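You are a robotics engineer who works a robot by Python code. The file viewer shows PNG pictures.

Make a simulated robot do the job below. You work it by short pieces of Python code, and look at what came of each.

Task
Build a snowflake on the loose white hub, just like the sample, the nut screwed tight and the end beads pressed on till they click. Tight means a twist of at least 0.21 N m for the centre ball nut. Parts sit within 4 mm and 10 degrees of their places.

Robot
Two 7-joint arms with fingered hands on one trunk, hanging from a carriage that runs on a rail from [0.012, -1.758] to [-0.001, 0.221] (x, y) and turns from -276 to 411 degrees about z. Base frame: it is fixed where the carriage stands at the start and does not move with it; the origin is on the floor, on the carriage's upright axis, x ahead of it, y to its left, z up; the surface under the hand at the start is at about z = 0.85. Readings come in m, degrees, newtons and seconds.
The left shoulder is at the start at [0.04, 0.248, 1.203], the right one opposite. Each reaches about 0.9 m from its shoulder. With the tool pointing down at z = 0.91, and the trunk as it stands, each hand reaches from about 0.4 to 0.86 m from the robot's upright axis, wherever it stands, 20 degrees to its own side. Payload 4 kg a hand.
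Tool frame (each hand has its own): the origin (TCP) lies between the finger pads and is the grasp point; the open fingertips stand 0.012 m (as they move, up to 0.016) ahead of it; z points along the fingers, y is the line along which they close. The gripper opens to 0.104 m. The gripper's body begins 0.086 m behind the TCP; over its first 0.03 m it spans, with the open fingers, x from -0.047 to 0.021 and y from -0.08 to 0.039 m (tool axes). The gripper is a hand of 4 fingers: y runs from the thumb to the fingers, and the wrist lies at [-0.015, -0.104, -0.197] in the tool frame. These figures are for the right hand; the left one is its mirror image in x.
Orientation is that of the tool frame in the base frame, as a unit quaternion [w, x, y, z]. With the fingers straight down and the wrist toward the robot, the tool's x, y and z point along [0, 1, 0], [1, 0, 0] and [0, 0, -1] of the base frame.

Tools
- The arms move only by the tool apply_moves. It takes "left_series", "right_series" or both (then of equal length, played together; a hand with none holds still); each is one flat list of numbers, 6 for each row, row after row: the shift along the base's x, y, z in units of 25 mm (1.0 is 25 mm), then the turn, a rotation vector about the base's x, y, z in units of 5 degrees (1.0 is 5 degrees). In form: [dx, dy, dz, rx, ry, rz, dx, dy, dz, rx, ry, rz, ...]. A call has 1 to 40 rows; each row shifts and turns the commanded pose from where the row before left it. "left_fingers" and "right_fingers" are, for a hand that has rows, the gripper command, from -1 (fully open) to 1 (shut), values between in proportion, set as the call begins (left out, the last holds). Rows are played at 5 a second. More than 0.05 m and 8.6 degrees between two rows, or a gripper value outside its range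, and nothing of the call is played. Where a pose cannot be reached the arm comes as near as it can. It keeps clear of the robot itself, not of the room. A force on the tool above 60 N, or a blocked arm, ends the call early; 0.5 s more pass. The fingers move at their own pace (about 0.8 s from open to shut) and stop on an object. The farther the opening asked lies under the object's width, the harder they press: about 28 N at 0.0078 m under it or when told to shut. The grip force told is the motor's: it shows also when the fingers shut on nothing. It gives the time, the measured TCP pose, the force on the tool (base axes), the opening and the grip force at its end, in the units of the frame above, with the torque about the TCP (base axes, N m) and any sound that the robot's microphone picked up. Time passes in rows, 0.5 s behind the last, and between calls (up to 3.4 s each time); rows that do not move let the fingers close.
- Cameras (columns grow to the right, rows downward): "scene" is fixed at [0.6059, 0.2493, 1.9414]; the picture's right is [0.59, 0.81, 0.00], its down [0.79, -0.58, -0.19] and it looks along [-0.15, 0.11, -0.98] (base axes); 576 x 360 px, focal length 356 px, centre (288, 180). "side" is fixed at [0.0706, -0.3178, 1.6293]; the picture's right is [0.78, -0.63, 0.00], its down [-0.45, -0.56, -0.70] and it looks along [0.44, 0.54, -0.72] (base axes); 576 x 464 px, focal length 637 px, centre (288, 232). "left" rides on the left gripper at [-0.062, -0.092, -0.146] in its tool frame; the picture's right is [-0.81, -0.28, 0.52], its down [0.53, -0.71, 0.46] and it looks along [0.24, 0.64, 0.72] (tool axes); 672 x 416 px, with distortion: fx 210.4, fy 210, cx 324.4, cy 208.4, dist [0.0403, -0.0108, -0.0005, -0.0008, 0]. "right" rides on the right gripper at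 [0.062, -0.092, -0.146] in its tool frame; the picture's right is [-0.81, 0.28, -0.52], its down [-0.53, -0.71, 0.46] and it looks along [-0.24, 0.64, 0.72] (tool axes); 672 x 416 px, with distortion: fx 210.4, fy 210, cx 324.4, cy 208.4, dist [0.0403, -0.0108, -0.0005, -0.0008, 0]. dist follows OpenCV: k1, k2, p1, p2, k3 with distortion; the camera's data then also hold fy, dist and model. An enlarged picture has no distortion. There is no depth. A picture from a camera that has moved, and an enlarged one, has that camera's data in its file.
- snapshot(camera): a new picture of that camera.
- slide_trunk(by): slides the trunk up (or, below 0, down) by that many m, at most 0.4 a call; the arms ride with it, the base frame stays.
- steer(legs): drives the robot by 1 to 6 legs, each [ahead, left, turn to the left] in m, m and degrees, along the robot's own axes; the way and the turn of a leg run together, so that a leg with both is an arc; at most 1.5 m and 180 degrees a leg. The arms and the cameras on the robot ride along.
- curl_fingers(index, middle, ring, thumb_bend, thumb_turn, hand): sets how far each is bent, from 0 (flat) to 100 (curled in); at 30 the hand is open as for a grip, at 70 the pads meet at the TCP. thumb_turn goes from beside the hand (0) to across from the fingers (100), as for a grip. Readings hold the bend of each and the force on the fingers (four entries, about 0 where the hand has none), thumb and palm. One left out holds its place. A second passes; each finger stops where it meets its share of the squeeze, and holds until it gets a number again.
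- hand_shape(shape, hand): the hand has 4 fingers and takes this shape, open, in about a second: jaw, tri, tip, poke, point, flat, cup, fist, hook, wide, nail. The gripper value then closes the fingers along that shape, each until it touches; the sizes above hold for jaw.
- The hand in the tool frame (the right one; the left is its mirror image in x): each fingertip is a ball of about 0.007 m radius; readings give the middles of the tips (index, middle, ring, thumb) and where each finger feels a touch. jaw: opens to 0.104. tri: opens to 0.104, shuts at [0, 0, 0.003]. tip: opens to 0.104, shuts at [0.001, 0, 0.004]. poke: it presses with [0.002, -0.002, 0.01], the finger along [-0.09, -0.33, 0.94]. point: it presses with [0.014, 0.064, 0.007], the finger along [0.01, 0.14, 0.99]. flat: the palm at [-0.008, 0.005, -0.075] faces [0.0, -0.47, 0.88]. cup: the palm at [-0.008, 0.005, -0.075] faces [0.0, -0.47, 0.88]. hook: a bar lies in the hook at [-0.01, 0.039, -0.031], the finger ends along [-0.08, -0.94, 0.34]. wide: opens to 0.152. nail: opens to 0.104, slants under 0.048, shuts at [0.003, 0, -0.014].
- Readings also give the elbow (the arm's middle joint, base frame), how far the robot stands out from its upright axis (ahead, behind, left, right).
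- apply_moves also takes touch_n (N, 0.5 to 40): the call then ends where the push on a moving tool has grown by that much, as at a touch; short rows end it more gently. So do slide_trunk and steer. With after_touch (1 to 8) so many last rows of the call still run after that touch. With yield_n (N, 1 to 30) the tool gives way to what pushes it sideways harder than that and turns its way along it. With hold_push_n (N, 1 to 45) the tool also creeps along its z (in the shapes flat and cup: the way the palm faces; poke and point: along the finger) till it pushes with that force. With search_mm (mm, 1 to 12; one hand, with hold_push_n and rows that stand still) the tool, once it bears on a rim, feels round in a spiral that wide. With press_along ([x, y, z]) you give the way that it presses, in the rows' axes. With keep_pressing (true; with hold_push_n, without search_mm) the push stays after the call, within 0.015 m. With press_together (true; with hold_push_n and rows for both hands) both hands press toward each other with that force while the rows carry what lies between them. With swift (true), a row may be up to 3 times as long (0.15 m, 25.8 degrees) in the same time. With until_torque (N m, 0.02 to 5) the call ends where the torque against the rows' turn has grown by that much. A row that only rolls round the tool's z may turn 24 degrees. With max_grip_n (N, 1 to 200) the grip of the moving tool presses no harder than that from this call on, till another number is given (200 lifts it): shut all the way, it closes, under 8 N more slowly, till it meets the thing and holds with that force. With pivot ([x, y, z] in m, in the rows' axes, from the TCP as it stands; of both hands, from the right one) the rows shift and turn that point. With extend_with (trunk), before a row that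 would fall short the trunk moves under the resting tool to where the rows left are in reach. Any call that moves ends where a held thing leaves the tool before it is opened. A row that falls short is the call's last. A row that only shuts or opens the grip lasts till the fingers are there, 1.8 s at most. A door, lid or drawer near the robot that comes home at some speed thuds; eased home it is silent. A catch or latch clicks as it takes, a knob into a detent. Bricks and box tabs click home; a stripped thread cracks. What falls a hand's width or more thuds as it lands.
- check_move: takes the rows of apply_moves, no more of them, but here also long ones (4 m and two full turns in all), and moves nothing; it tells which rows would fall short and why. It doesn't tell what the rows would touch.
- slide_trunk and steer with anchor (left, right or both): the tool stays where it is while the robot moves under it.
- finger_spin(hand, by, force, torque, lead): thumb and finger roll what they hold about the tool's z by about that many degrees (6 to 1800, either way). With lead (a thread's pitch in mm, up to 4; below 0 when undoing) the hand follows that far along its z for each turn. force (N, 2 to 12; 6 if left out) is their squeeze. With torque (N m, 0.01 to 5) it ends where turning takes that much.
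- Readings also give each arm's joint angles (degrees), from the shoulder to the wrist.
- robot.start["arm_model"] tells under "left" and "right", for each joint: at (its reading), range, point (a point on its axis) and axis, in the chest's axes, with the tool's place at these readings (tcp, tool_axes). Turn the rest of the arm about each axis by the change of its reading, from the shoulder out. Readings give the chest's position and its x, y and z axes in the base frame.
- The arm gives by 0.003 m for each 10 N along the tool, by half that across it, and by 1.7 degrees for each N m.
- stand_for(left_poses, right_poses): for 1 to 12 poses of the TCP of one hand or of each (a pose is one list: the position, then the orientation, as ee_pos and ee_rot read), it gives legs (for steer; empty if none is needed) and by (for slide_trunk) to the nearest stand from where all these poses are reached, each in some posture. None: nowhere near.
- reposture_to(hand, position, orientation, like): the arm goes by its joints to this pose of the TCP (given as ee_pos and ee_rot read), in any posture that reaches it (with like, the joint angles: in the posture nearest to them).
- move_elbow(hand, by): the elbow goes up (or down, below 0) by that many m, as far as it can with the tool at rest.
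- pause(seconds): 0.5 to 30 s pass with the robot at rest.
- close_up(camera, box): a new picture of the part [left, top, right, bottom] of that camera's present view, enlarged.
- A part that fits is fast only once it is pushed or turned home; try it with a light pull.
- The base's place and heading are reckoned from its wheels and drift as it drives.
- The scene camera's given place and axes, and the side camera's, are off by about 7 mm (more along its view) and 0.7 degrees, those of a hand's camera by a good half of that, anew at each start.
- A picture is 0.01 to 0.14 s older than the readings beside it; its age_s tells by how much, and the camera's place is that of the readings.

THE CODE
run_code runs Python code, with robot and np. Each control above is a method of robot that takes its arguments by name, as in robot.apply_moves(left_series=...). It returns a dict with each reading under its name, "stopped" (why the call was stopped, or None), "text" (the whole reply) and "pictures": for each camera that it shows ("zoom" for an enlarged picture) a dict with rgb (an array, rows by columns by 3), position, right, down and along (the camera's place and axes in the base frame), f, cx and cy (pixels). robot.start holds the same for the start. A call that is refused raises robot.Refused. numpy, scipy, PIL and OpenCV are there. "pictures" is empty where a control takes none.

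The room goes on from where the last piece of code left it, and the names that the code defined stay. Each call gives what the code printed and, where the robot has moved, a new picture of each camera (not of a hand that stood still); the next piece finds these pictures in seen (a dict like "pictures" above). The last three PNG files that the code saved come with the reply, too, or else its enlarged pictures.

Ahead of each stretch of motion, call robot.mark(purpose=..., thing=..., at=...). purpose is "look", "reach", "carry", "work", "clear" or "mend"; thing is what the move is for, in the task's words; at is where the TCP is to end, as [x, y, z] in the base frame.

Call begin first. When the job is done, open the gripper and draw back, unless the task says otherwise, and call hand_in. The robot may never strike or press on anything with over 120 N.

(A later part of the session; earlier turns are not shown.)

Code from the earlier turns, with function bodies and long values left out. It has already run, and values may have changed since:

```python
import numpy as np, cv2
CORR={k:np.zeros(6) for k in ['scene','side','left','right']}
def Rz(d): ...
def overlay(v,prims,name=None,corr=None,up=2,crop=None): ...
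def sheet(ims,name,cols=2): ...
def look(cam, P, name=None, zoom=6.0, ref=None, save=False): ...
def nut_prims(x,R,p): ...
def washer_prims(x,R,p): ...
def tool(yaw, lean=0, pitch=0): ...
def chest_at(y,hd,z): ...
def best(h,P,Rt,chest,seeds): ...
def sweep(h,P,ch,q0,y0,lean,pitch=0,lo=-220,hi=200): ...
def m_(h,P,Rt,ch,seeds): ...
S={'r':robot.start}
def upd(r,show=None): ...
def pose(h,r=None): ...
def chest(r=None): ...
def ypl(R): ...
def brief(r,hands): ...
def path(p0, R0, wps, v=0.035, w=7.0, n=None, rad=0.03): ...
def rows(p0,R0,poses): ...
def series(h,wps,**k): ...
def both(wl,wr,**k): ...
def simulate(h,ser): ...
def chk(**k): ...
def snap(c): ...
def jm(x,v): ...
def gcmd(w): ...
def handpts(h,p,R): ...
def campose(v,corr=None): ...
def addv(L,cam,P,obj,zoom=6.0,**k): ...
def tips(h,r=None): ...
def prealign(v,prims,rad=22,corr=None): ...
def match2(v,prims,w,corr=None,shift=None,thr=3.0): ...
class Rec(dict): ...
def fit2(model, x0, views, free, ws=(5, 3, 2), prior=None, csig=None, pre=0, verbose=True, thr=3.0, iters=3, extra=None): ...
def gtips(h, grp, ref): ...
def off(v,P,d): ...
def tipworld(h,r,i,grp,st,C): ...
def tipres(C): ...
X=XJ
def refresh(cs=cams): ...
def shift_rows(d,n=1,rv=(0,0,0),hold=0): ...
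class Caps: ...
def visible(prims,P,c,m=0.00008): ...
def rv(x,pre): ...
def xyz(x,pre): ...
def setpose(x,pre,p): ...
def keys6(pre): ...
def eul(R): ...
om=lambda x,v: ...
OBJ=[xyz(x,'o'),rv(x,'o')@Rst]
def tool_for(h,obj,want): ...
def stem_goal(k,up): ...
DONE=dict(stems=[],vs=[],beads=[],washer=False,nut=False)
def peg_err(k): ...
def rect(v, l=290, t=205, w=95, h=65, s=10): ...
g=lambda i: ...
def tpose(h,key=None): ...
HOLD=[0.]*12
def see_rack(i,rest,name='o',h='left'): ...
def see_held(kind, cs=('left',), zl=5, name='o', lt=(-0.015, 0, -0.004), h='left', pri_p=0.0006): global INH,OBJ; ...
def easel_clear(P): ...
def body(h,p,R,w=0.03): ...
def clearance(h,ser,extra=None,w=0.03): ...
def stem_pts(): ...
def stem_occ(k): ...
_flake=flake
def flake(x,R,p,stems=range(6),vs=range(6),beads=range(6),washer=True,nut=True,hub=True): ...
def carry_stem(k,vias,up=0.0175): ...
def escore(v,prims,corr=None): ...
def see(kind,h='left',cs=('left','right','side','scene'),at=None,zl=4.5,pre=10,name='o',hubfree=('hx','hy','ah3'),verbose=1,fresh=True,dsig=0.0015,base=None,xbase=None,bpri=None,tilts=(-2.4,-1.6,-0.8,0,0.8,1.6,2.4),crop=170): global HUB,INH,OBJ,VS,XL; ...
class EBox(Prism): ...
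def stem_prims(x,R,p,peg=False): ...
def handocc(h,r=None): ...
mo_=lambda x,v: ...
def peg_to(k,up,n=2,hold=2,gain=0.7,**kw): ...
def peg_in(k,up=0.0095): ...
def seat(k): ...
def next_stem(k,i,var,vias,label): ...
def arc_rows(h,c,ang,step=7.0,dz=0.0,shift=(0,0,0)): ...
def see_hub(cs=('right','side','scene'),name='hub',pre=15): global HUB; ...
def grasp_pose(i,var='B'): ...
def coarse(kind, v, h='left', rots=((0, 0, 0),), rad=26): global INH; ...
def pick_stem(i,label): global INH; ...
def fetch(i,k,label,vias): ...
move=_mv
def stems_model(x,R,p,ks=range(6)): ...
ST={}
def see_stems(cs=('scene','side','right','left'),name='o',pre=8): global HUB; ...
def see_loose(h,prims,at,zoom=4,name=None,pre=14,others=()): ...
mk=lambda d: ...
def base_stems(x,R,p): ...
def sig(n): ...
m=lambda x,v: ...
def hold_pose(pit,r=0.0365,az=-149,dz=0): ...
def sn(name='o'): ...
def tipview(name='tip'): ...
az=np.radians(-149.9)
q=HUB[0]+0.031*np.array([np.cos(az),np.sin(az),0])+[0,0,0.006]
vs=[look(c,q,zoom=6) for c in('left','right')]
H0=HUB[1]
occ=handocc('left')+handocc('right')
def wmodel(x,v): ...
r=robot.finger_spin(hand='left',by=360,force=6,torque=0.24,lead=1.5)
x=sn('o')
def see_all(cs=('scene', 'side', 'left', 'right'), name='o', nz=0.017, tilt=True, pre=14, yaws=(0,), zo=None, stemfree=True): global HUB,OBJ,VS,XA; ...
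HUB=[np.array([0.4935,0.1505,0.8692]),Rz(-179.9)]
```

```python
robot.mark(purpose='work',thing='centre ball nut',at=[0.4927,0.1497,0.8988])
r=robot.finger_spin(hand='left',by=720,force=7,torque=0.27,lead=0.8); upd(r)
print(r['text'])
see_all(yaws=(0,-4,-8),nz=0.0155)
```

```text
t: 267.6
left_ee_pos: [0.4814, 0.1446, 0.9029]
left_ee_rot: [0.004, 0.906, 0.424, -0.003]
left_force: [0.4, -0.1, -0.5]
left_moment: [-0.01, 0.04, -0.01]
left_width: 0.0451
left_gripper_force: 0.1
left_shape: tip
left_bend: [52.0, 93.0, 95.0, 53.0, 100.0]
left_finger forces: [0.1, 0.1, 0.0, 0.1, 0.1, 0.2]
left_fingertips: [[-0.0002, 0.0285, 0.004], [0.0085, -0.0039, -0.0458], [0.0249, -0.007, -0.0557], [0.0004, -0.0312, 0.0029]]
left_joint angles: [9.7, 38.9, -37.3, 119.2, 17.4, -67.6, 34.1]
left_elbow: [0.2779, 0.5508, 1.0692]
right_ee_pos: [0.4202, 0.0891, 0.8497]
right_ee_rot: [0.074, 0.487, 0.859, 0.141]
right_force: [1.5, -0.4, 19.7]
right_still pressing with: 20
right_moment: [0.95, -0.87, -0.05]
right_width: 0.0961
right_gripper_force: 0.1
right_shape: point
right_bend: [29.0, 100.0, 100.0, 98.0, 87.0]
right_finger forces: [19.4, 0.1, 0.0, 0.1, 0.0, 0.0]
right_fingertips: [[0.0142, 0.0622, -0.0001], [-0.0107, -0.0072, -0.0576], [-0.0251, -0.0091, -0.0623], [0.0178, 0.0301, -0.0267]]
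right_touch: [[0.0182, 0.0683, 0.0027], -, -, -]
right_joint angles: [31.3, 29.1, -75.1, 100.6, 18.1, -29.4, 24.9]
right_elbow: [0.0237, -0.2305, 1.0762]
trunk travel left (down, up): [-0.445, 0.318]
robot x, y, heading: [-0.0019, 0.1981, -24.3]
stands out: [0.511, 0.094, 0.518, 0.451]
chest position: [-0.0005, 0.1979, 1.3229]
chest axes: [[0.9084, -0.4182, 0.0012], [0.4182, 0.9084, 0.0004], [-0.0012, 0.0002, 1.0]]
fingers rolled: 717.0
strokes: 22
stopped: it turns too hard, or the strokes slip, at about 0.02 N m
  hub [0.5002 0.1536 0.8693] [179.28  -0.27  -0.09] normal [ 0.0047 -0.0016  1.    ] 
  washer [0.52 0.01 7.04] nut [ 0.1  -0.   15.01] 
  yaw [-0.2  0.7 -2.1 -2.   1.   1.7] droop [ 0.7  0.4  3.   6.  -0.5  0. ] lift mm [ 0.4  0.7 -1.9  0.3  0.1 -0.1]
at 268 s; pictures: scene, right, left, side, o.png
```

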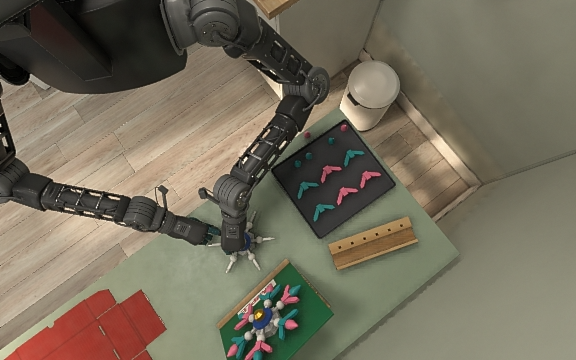

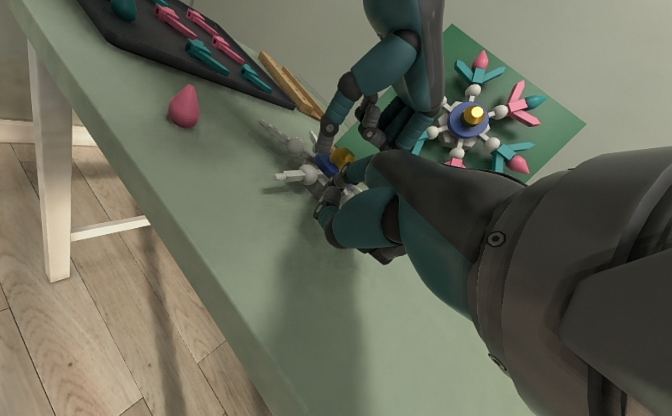

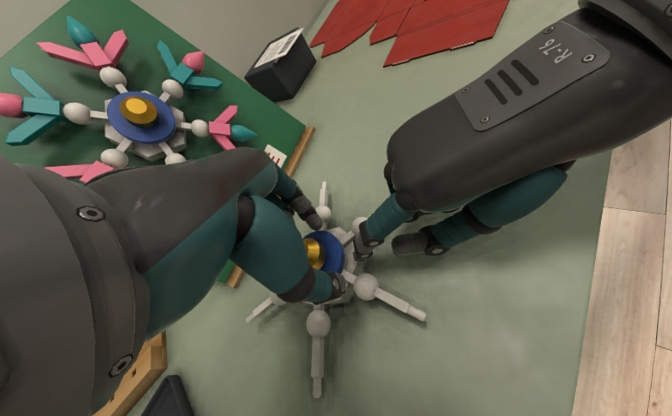

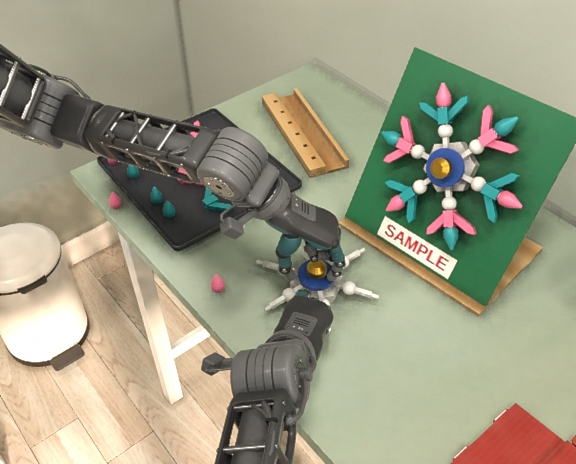

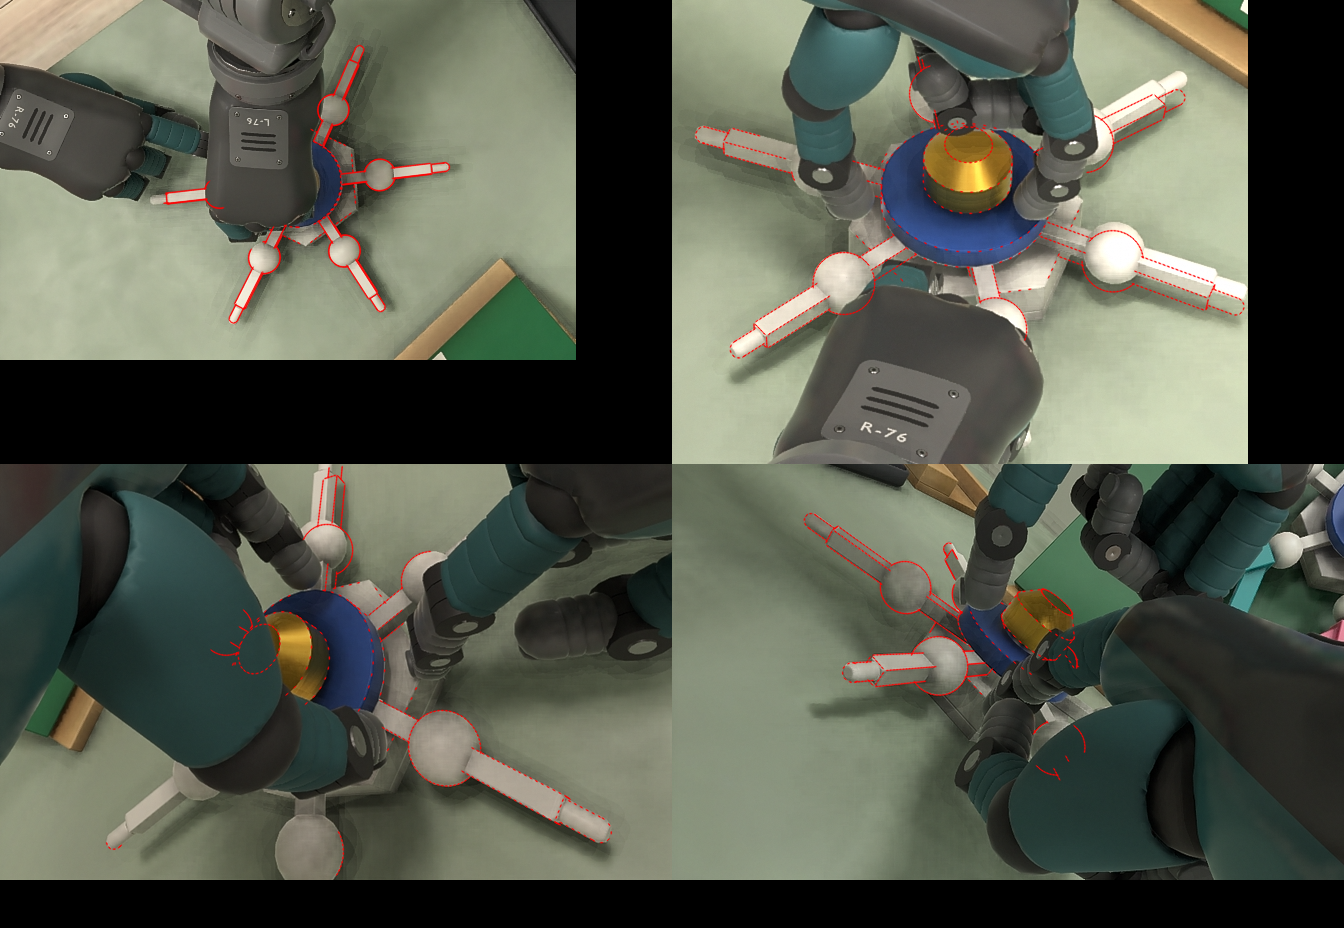

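```python
for k_ in range(6): ST['ap%d'%k_]=0.; ST['u%d'%k_]=0.0002; ST['ay%d'%k_]=0.
see_all(nz=0.015,tilt=False,name=None)
p,R=tpose('right'); t=p+R@np.array(S['r']['right_fingertips'][0]); d=t-HUB[0]
print('tip r %.4f az %.1f h %.4f'%(np.hypot(d[0],d[1]),np.degrees(np.arctan2(d[1],d[0])),d[2]))
p2,R2=tpose('left'); print('nut in left tool',R2.T@(OBJ[0]-p2),ypl(R2))
vs=[look(c,t,zoom=6) for c in('left','right')]+[look('scene',HUB[0],zoom=6),look('side',HUB[0],zoom=6)]
sheet([v['rgb'] for v in vs],'tipz')
```

```text
hub [0.5003 0.1537 0.8692] [179.21   0.     0.  ] normal [0. 0. 1.] 
  washer [0.5  0.02 7.06] nut [-0.01 -0.01 14.96] 
  yaw [-0.1  0.9 -1.2 -1.4  1.1  1.9] droop [ 0.4  0.6 -0.7 -0.5 -0.8 -0.2] lift mm [ 0.4  0.7 -0.1  0.1 -0.2 -0. ]
tip r 0.0423 az -148.3 h 0.0020
nut in left tool [0.0186 0.0071 0.0177] [-39.92  -0.51  -0.36]
at 268 s; pictures: tipz.png
```

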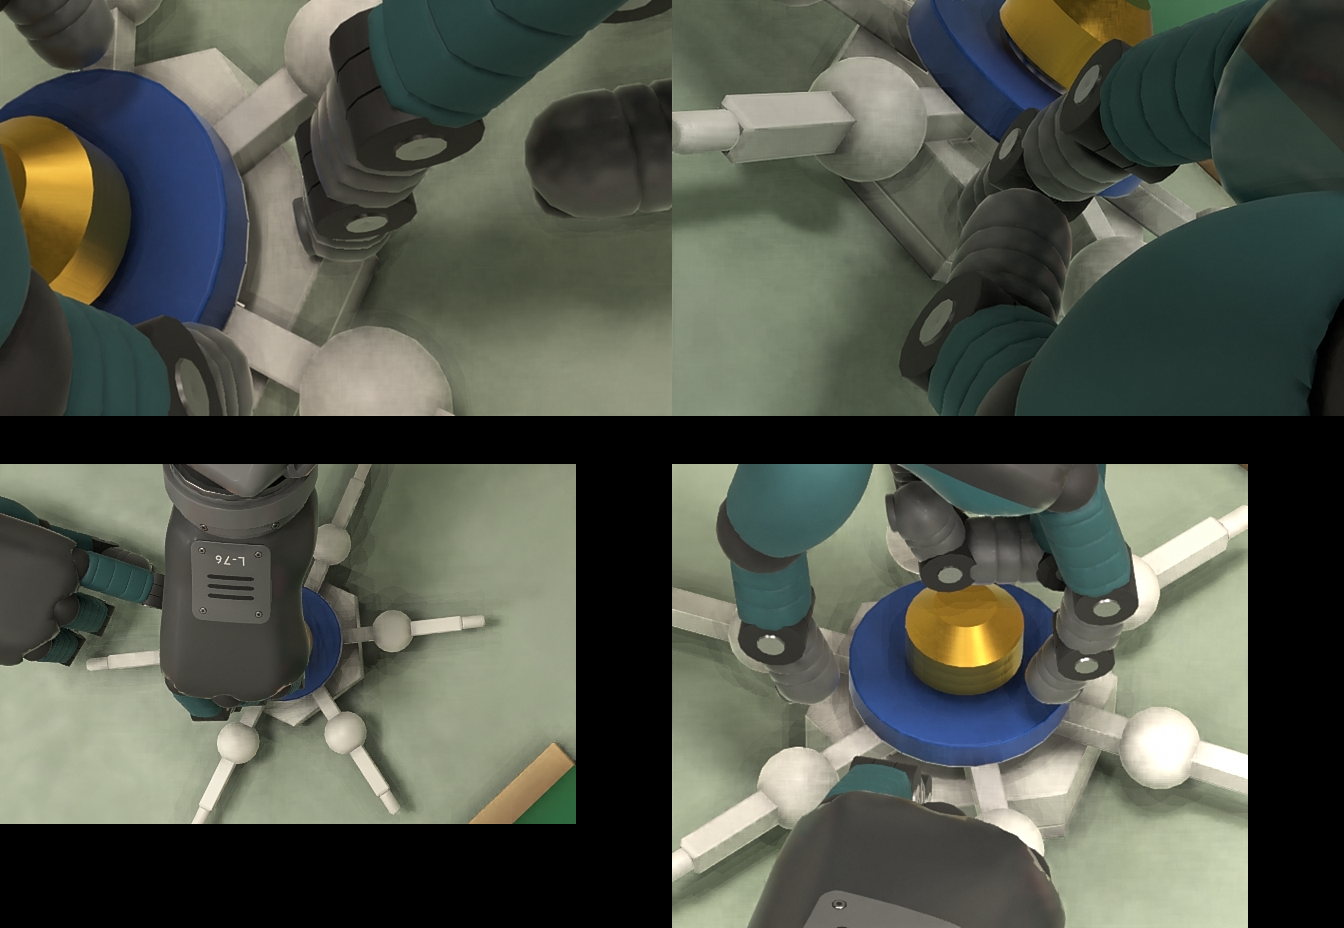

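```python
DONE['nut']=True
p2,R2=tpose('left'); Rg=tool(-42)
NT3=np.array([-0.0003,0.0,0.0145])
pg=OBJ[0]-Rg@NT3; pl,Rl=pose('left'); pgc=pg+(pl-p2); print(pg,pgc)
sr=shift_rows([0.0058,0.0006,0.013],3)+shift_rows([0.0034,0.004,0.005],2)
sl=series('left',[(pl+[0.002,0.001,0.016],Rl),(pgc+[0,0,0.027],Rg)],n=5,rad=0.01)
robot.mark(purpose='mend',thing='centre ball nut',at=list(pgc+[0,0,0.027]))
r=move(left_series=sl+HOLD,right_series=sr+HOLD)
r=robot.hand_shape(shape='tri',hand='left'); upd(r); print(r['left_fingertips'],r['right_fingertips'],r['right_finger forces'])
see_all(nz=0.015,tilt=False)
p,R=tpose('right'); t=p+R@np.array(S['r']['right_fingertips'][0]); d=t-HUB[0]
print('tip r %.4f az %.1f h %.4f'%(np.hypot(d[0],d[1]),np.degrees(np.arctan2(d[1],d[0])),d[2]))
p2,R2=tpose('left'); print('nut in left tool',R2.T@(OBJ[0]-p2),ypl(R2))
```

```text
[0.5005 0.1539 0.8987] [0.499  0.1544 0.8996]
left 270.2 stop: None [0.4967 0.1537 0.9264] [-41.99  -0.36   0.04] F [-0.01, 0.08, -0.02] w 0.0451 ff [0.1, 0.0, 0.1, 0.0, 0.1, 0.0] elbow [0.2981, 0.556, 1.0803]
right 270.2 stop: None [0.4228 0.0913 0.8567] [ 31.25   0.17 -16.  ] F [-0.49, 0.61, 7.15] w 0.0961 ff [4.1, 0.0, 0.1, 0.0, 0.0, 0.0] elbow [0.035, -0.2281, 1.0788]
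[[-0.0078, 0.0539, 0.0042], [0.0092, 0.0537, 0.0044], [0.0249, -0.007, -0.0557], [-0.0005, -0.0597, 0.0009]] [[0.0143, 0.0629, -0.0016], [-0.0107, -0.0072, -0.0576], [-0.0251, -0.0091, -0.0623], [0.0178, 0.0301, -0.0267]] [0.5, 0.0, 0.0, 0.0, 0.0, 0.1]
  hub [0.507  0.1575 0.8692] [178.27   0.     0.  ] normal [0. 0. 1.] 
  washer [0.39 0.07 6.82] nut [-0.09  0.02 14.87] 
  yaw [-0.1  0.6 -1.4 -1.6  1.   1.9] droop [ 0.1  0.7 -0.7 -0.3 -0.1 -0.5] lift mm [ 0.3  0.9 -0.2 -0.2  0.  -0.3]
tip r 0.0458 az -149.3 h 0.0050
nut in left tool [0.0093 0.0044 0.0417] [-42.05  -0.3   -0.01]
at 272 s; pictures: scene, right, left, side, o.png
```

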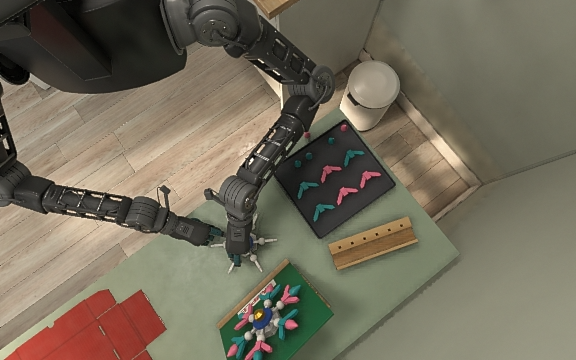

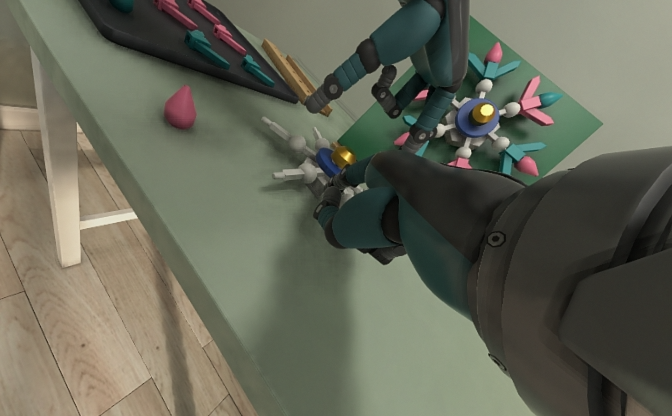

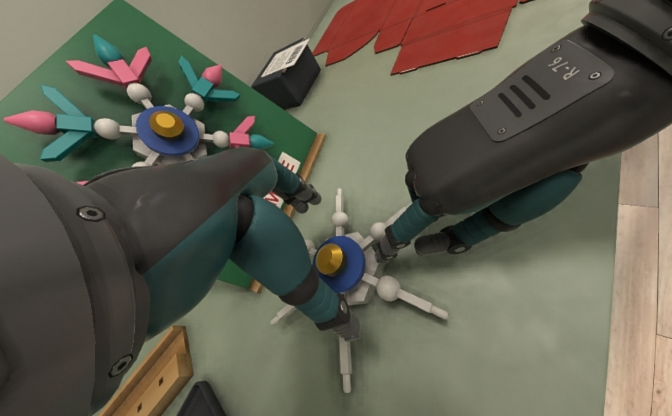

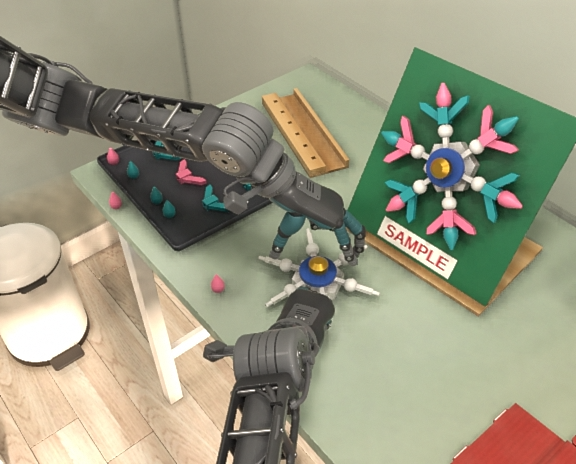

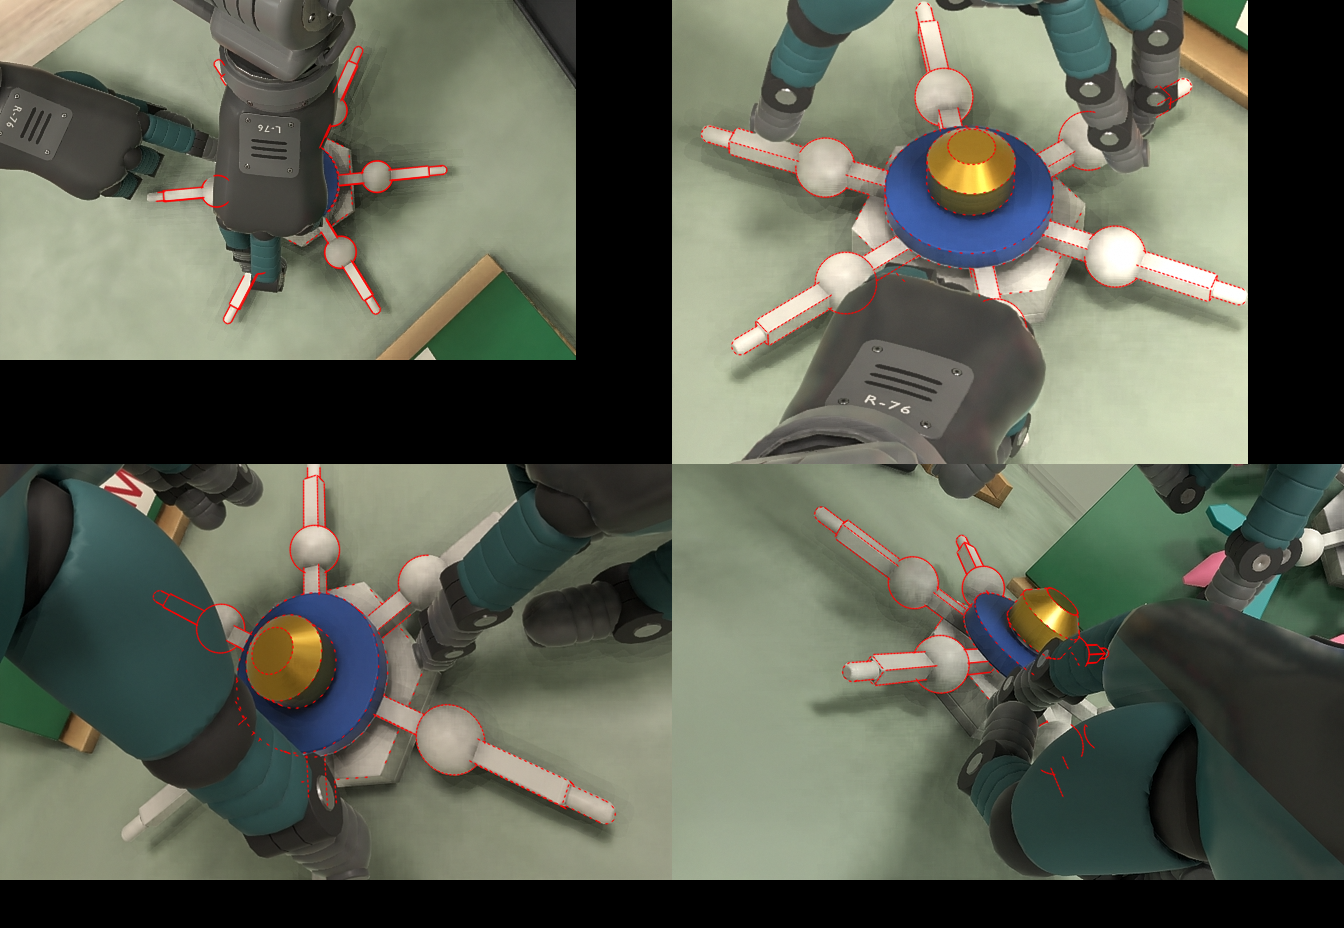

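```python
p,R=tpose('right'); t=p+R@np.array([0.014,0.0632,0.0003])
az=np.radians(eul(HUB[1])[0]+30); goal=HUB[0]+0.0365*np.array([np.cos(az),np.sin(az),0])+[0,0,0.0062]
d=goal-t; print(d)
robot.mark(purpose='mend',thing='hub',at=list(pose('right')[0]+d))
r=move(right_series=shift_rows([0,0,d[2]+0.006],2)+shift_rows([d[0],d[1],0],2,hold=2))
p,R=tpose('right'); t=p+R@np.array(S['r']['right_fingertips'][0]); dd=t-HUB[0]
print('tip r %.4f az %.1f h %.4f'%(np.hypot(dd[0],dd[1]),np.degrees(np.arctan2(dd[1],dd[0])),dd[2]))
see_all(nz=0.015,tilt=False,name=None,stemfree=False); tipview()
```

```text
[0.0064 0.0059 0.003 ]
right 273.2 stop: None [0.4285 0.0982 0.8628] [ 31.03   0.   -15.18] F [0.49, 0.03, -0.09] w 0.0961 ff [0.0, 0.0, 0.0, 0.0, 0.0, 0.0] elbow [0.0448, -0.2215, 1.0779]
tip r 0.0372 az -154.8 h 0.0105
  hub [0.5076 0.1582 0.8692] [177.74   0.     0.  ] normal [0. 0. 1.] 
  washer [0.4  0.04 6.74] nut [-0.16 -0.03 14.74] 
  yaw [-0.1  0.6 -1.4 -1.6  1.   1.9] droop [ 0.1  0.7 -0.7 -0.3 -0.1 -0.5] lift mm [ 0.3  0.9 -0.2 -0.2  0.  -0.3]
tip r 0.0377 az -155.2 h 0.0111
at 281 s; pictures: scene, right, side, tip.png
```

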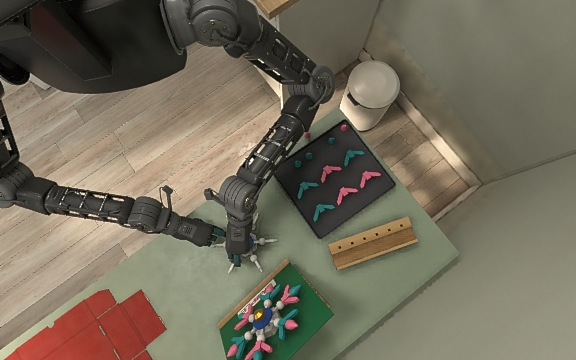

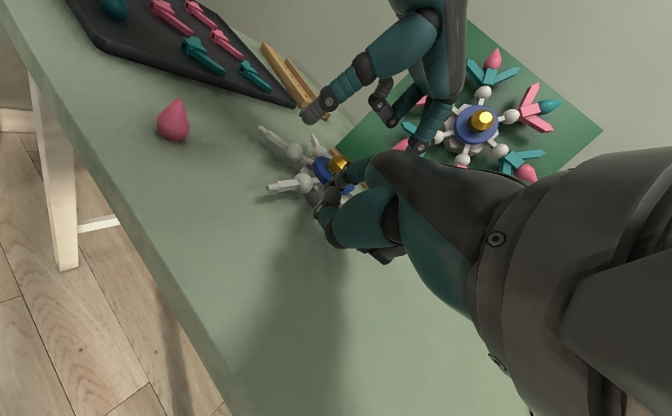

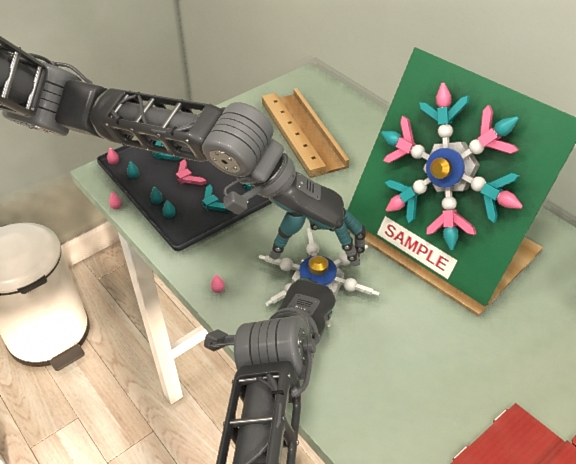

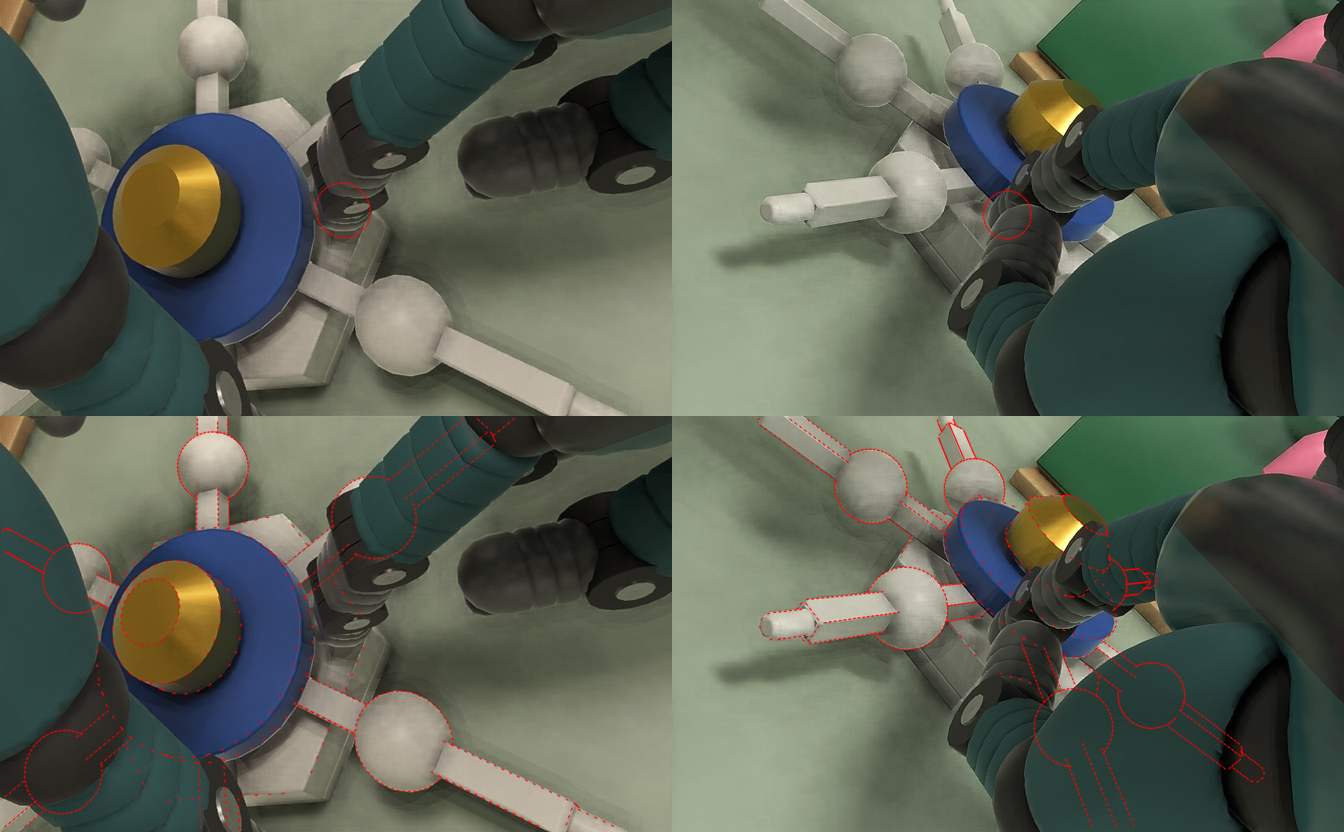

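```python
p,R=tpose('right'); t=p+R@np.array(S['r']['right_fingertips'][0])
az=np.radians(eul(HUB[1])[0]+30); goal=HUB[0]+0.0364*np.array([np.cos(az),np.sin(az),0])+[0,0,0.0062]
d=goal-t; print(d)
robot.mark(purpose='work',thing='hub',at=list(pose('right')[0]+d))
r=move(right_series=shift_rows([d[0]*0.8,d[1]*0.8,d[2]+0.003],1)+shift_rows([0,0,-0.0055],4),touch_n=3.0)
r=move(right_series=[0.]*6*8,hold_push_n=22,press_along=[0,0,-1],keep_pressing=True)
print(r['right_fingertips'][0],r.get('right_touch'))
see_all(nz=0.015,tilt=False,name=None,stemfree=False,yaws=(0,-2,2)); tipview()
p2,R2=tpose('left'); print('nut in left tool',R2.T@(OBJ[0]-p2),ypl(R2))
```

```text
[ 0.002  -0.0011 -0.0049]
right 283.3 stop: None [0.4305 0.0972 0.8564] [ 31.02  -0.04 -15.33] F [-0.7, 0.1, 0.8] w 0.0961 ff [1.4, 0.1, 0.0, 0.0, 0.0, 0.0] elbow [0.0443, -0.2209, 1.0771]
right 285.8 stop: None [0.434  0.0967 0.8475] [ 31.23   0.45 -18.37] F [-3.66, -2.74, 14.38] w 0.0001 ff [19.6, 0.0, 0.1, 0.0, 0.0, 0.0] elbow [0.0378, -0.2177, 1.0676]
[0.0151, 0.0695, -0.0035] [[0.015, 0.0696, -0.0003], None, None, None]
  hub [0.5125 0.1609 0.8692] [177.37   0.     0.  ] normal [0. 0. 1.] 
  washer [0.34 0.08 6.77] nut [-0.07  0.07 14.84] 
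  yaw [-0.1  0.6 -1.4 -1.6  1.   1.9] droop [ 0.1  0.7 -0.7 -0.3 -0.1 -0.5] lift mm [ 0.3  0.9 -0.2 -0.2  0.  -0.3]
tip r 0.0346 az -151.4 h 0.0054
nut in left tool [0.0151 0.0054 0.0435] [-42.04  -0.28  -0.03]
at 293 s; pictures: scene, right, side, tip.png
```

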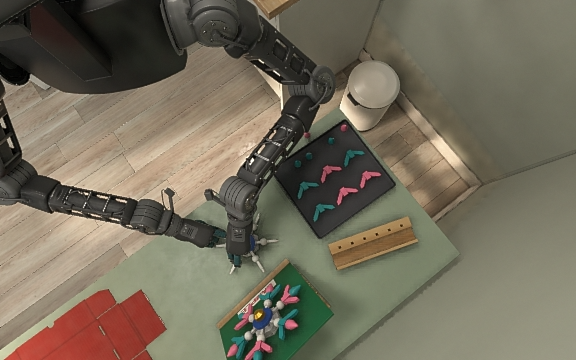

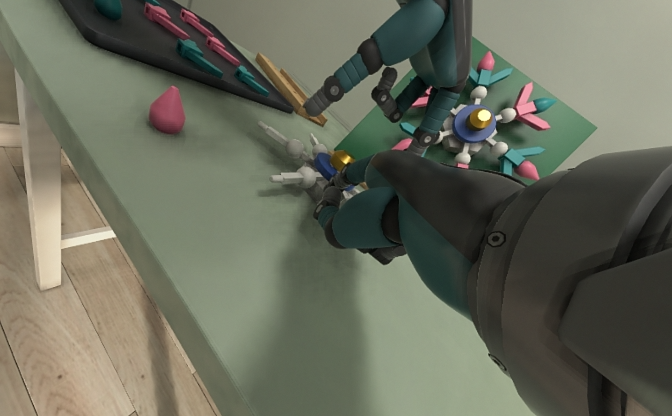

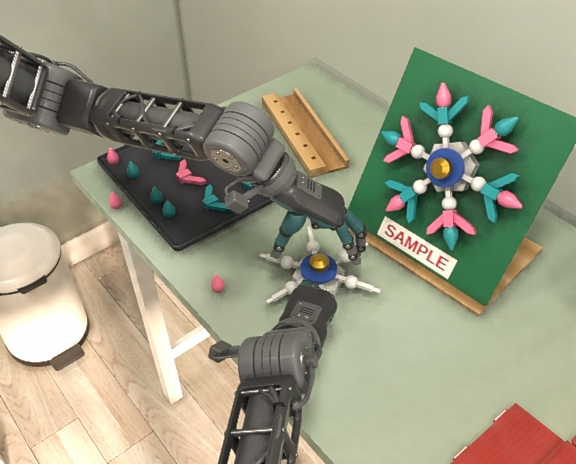

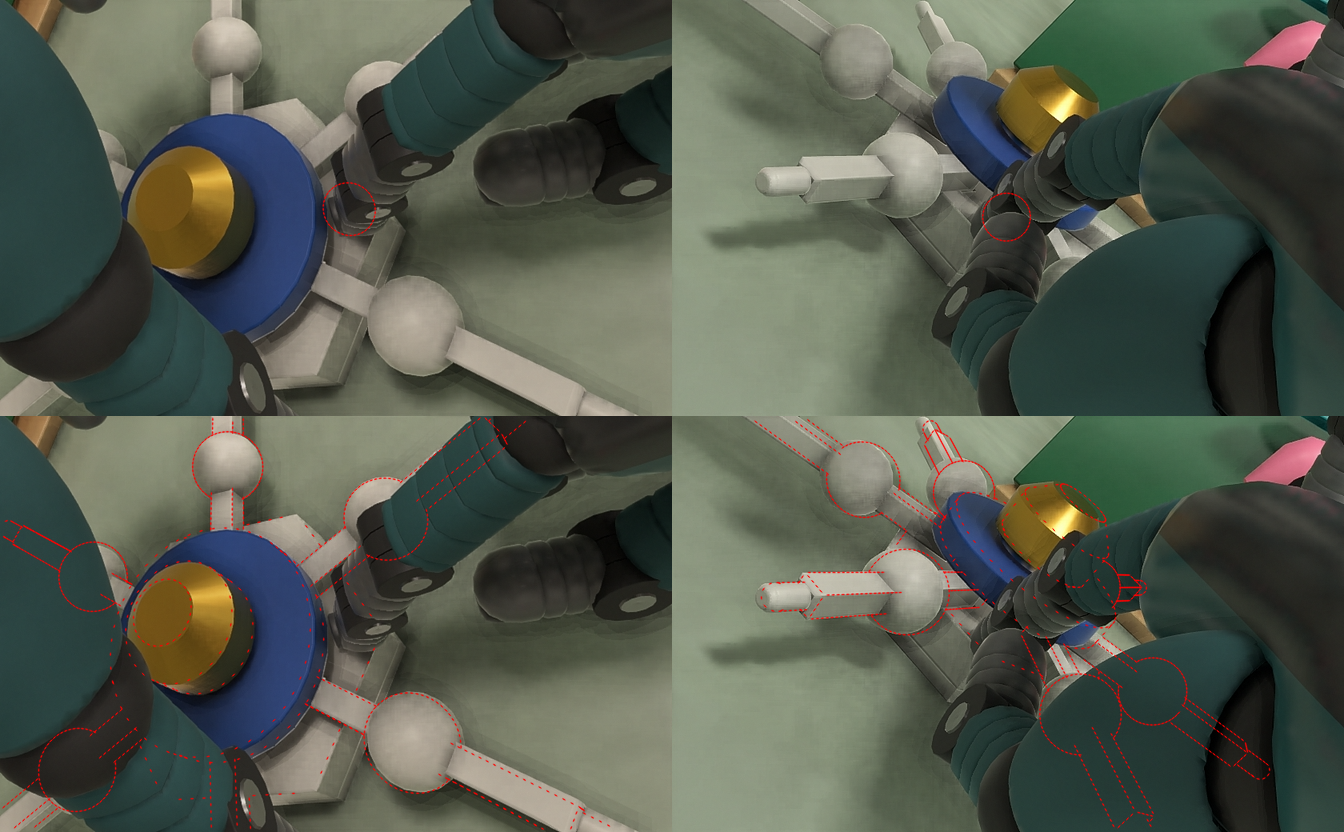

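```python
pl,Rl=pose('left'); d=R2@(R2.T@(OBJ[0]-p2)-NT3); print(d)
robot.mark(purpose='reach',thing='centre ball nut',at=list(pl+d))
sl=series('left',[(pl+[d[0],d[1],-0.006],Rl),(pl+d+[0,0,0.0008],Rl)],v=0.012,rad=0.008)
r=move(left_series=sl+HOLD,left_fingers=gcmd(0.041),show=('left','right'))
print(r['left_fingertips'],r['right_fingertips'][0],r.get('right_touch'))
see_all(nz=0.015,tilt=False,stemfree=False,yaws=(0,-2,2))
p2,R2=tpose('left'); print('nut in left tool',R2.T@(OBJ[0]-p2),ypl(R2))
p,R=tpose('right'); t=p+R@np.array(S['r']['right_fingertips'][0]); dd=t-HUB[0]
print('tip r %.4f az %.1f h %.4f'%(np.hypot(dd[0],dd[1]),np.degrees(np.arctan2(dd[1],dd[0])),dd[2]))
```

```text
[ 0.0142  0.0078 -0.0291]
left 296.9 stop: None [0.5116 0.1605 0.8985] [-41.99  -0.26  -0.01] F [-0.15, 0.12, 0.01] w 0.041 ff [0.0, 0.1, 0.0, 0.1, 0.1, 0.0] elbow [0.2886, 0.561, 1.0805]
right 296.9 stop: None [0.437  0.1012 0.8503] [ 31.31   0.62 -18.95] F [0.37, 0.09, 23.28] w 0.0961 ff [23.2, 0.0, 0.0, 0.1, 0.0, 0.1] elbow [0.0416, -0.217, 1.0679]
[[-0.0087, 0.0267, 0.0036], [0.0086, 0.0282, 0.0038], [0.0249, -0.007, -0.0557], [0.0005, -0.0284, 0.0027]] [0.0128, 0.062, -0.0002] [[0.0148, 0.0637, 0.0029], None, None, None]
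  hub [0.5113 0.1614 0.8692] [178.85   0.     0.  ] normal [0. 0. 1.] 
  washer [0.46 0.14 6.79] nut [ 0.02  0.11 14.86] 
  yaw [-0.1  0.6 -1.4 -1.6  1.   1.9] droop [ 0.1  0.7 -0.7 -0.3 -0.1 -0.5] lift mm [ 0.3  0.9 -0.2 -0.2  0.  -0.3]
nut in left tool [-0.0009 -0.0014  0.0149] [-41.99  -0.2    0.02]
tip r 0.0347 az -148.5 h 0.0033
at 297 s; pictures: scene, left, side, o.png
```

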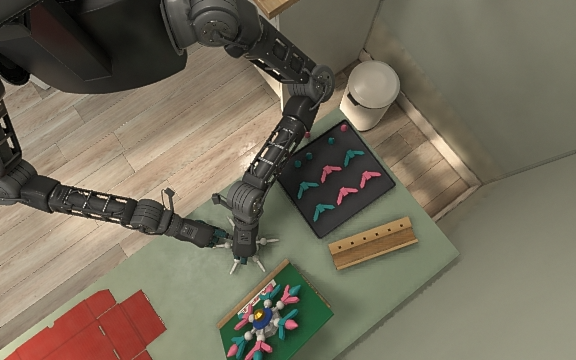

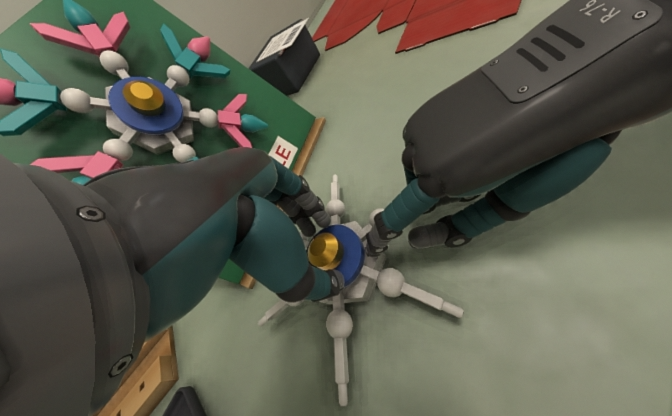

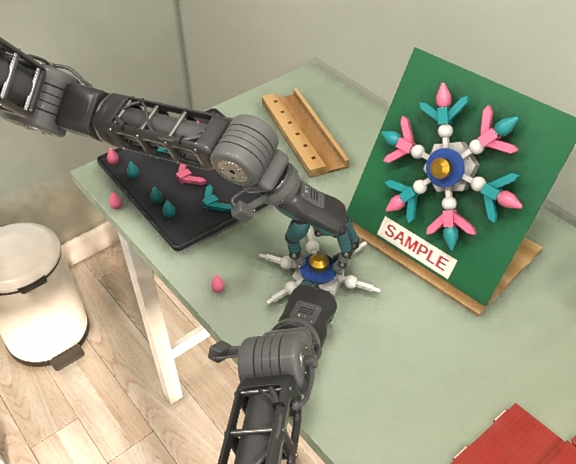

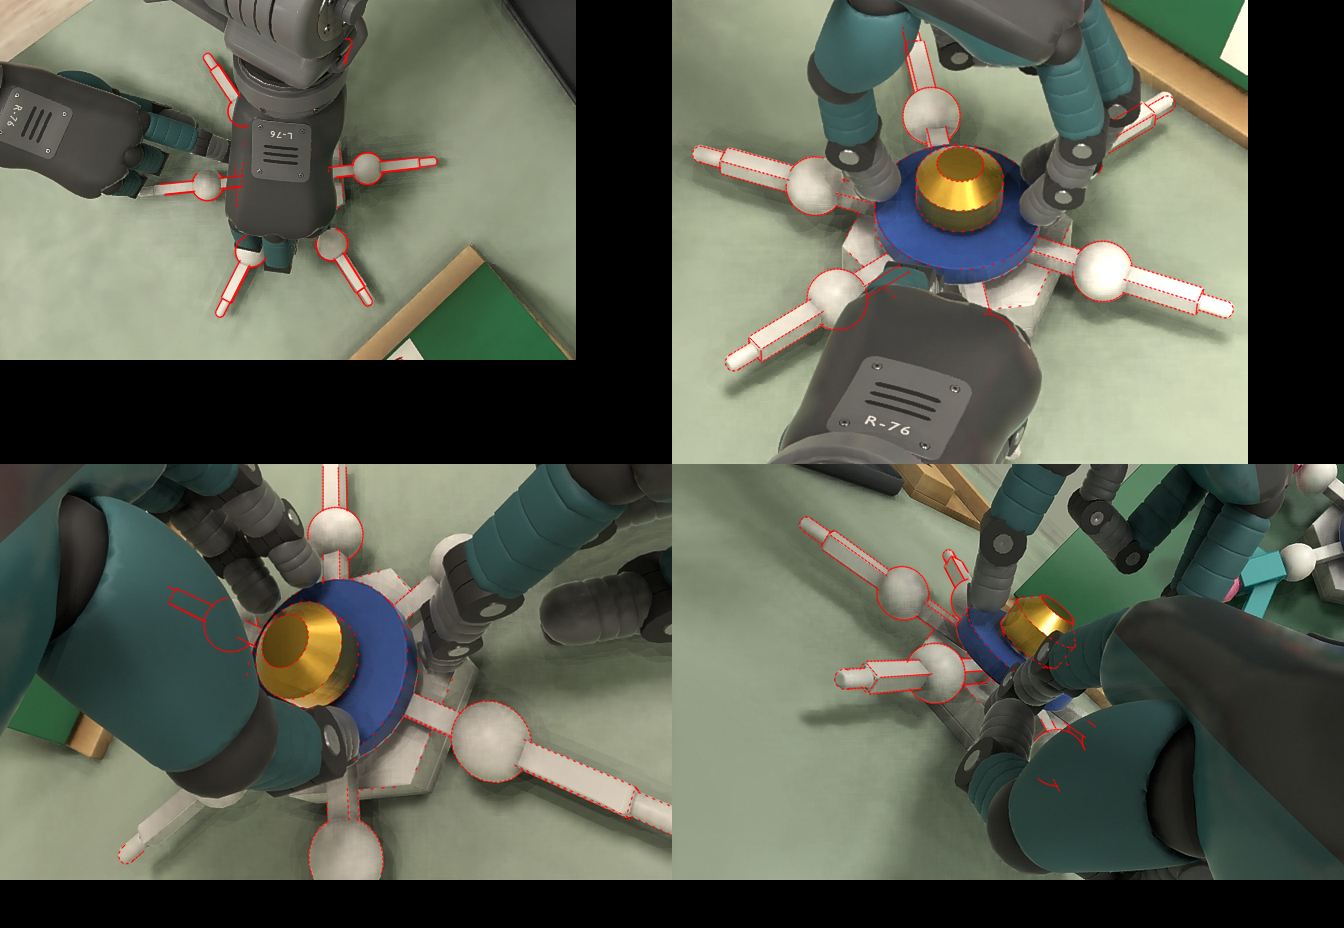

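```python
robot.mark(purpose='work',thing='centre ball nut',at=list(pose('left')[0]))
r=move(left_series=[0.]*24,left_fingers=1,max_grip_n=22,show=('left','right'))
print(r['left_fingertips'],r.get('left_touch'))
print([k for k in r if 'mean' in k], r['left_moment'])
r0=r
def tq(r):
    F=np.array(r.get('left_mean force',r['left_force'])); M=np.array(r.get('left_mean moment',r['left_moment']))
    return F,M
print(tq(r))
```

```text
left 299.1 stop: None [0.5114 0.1603 0.8983] [-41.99  -0.26  -0.01] F [-0.16, -0.26, 0.06] w 0.0206 ff [9.3, 10.0, 0.1, 0.1, 19.3, 0.1] elbow [0.2886, 0.561, 1.0805]
right 299.1 stop: None [0.4372 0.1007 0.8503] [ 31.21   0.68 -18.78] F [0.74, 0.17, 23.01] w 0.0961 ff [23.0, 0.0, 0.0, 0.0, 0.0, 0.0] elbow [0.0416, -0.217, 1.0679]
[[-0.0088, 0.0167, 0.0037], [0.0092, 0.0171, 0.0041], [0.0247, -0.006, -0.0642], [0.0006, -0.0199, 0.0026]] [[-0.0059, 0.0131, 0.0038], [0.0075, 0.0124, 0.0043], None, [0.0, -0.0144, 0.003]]
['left_mean force', 'right_mean force'] [-0.03, 0.04, 0.0]
(array([-0.16, -0.26,  0.06]), array([-0.03,  0.04,  0.  ]))
at 299 s; pictures: scene, left, side
```

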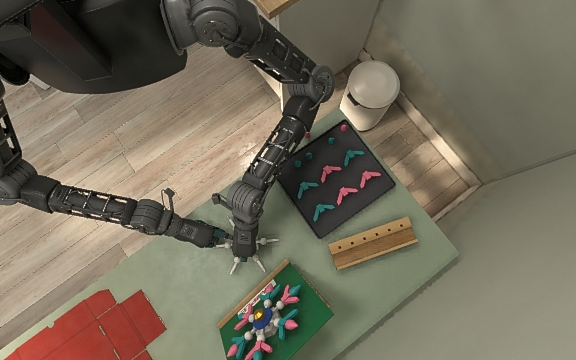

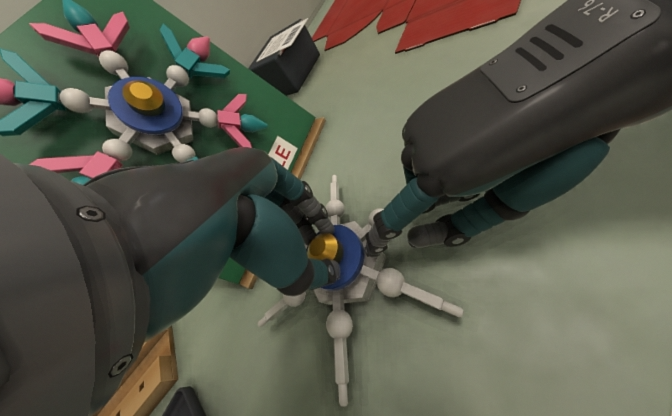

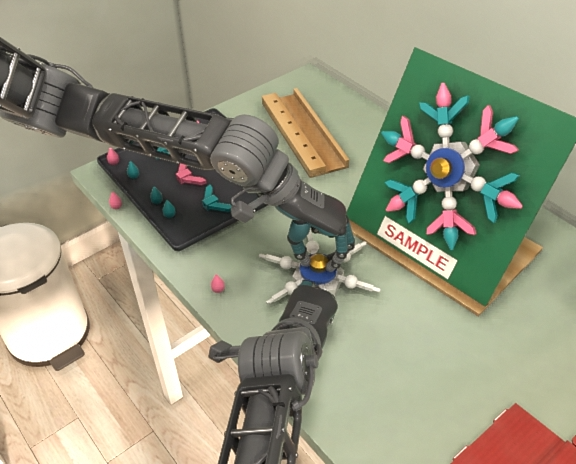

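```python
r=move(left_series=shift_rows([0,0,0],26,rv=(0,0,-39)),until_torque=0.25,show=('left','right'))
print('M',r['left_moment'],'F',r['left_force'],'| right',r['right_moment'],r['right_force'])
print(r['left_fingertips'],r.get('left_touch')); print(r['right_fingertips'][0],r.get('right_touch'))
```

```text
left 305.2 stop: None [0.5122 0.1583 0.8984] [-80.71   0.22  -0.13] F [0.1, -4.9, -0.2] w 0.0201 ff [12.8, 17.7, 0.1, 0.0, 20.1, 0.0] elbow [0.3329, 0.5704, 1.1157]
right 305.2 stop: None [0.4371 0.101  0.8503] [ 31.28   0.46 -18.9 ] F [1.6, 2.0, 22.7] w 0.0003 ff [22.5, 0.0, 0.1, 0.0, 0.0, 0.0] elbow [0.0416, -0.217, 1.0679]
M [-0.03, 0.0, 0.2] F [0.1, -4.9, -0.2] | right [0.99, -0.99, -0.01] [1.6, 2.0, 22.7]
[[-0.0088, 0.0167, 0.0037], [0.0088, 0.018, 0.0042], [0.0247, -0.0048, -0.0652], [0.0001, -0.0175, 0.0017]] [[-0.0062, 0.0139, 0.0039], [0.007, 0.0145, 0.0047], None, [-0.0004, -0.0137, 0.0024]]
[0.0138, 0.0628, -0.0001] [[0.0162, 0.0648, 0.0024], None, None, None]
at 305 s; pictures: scene, right, left, side
```

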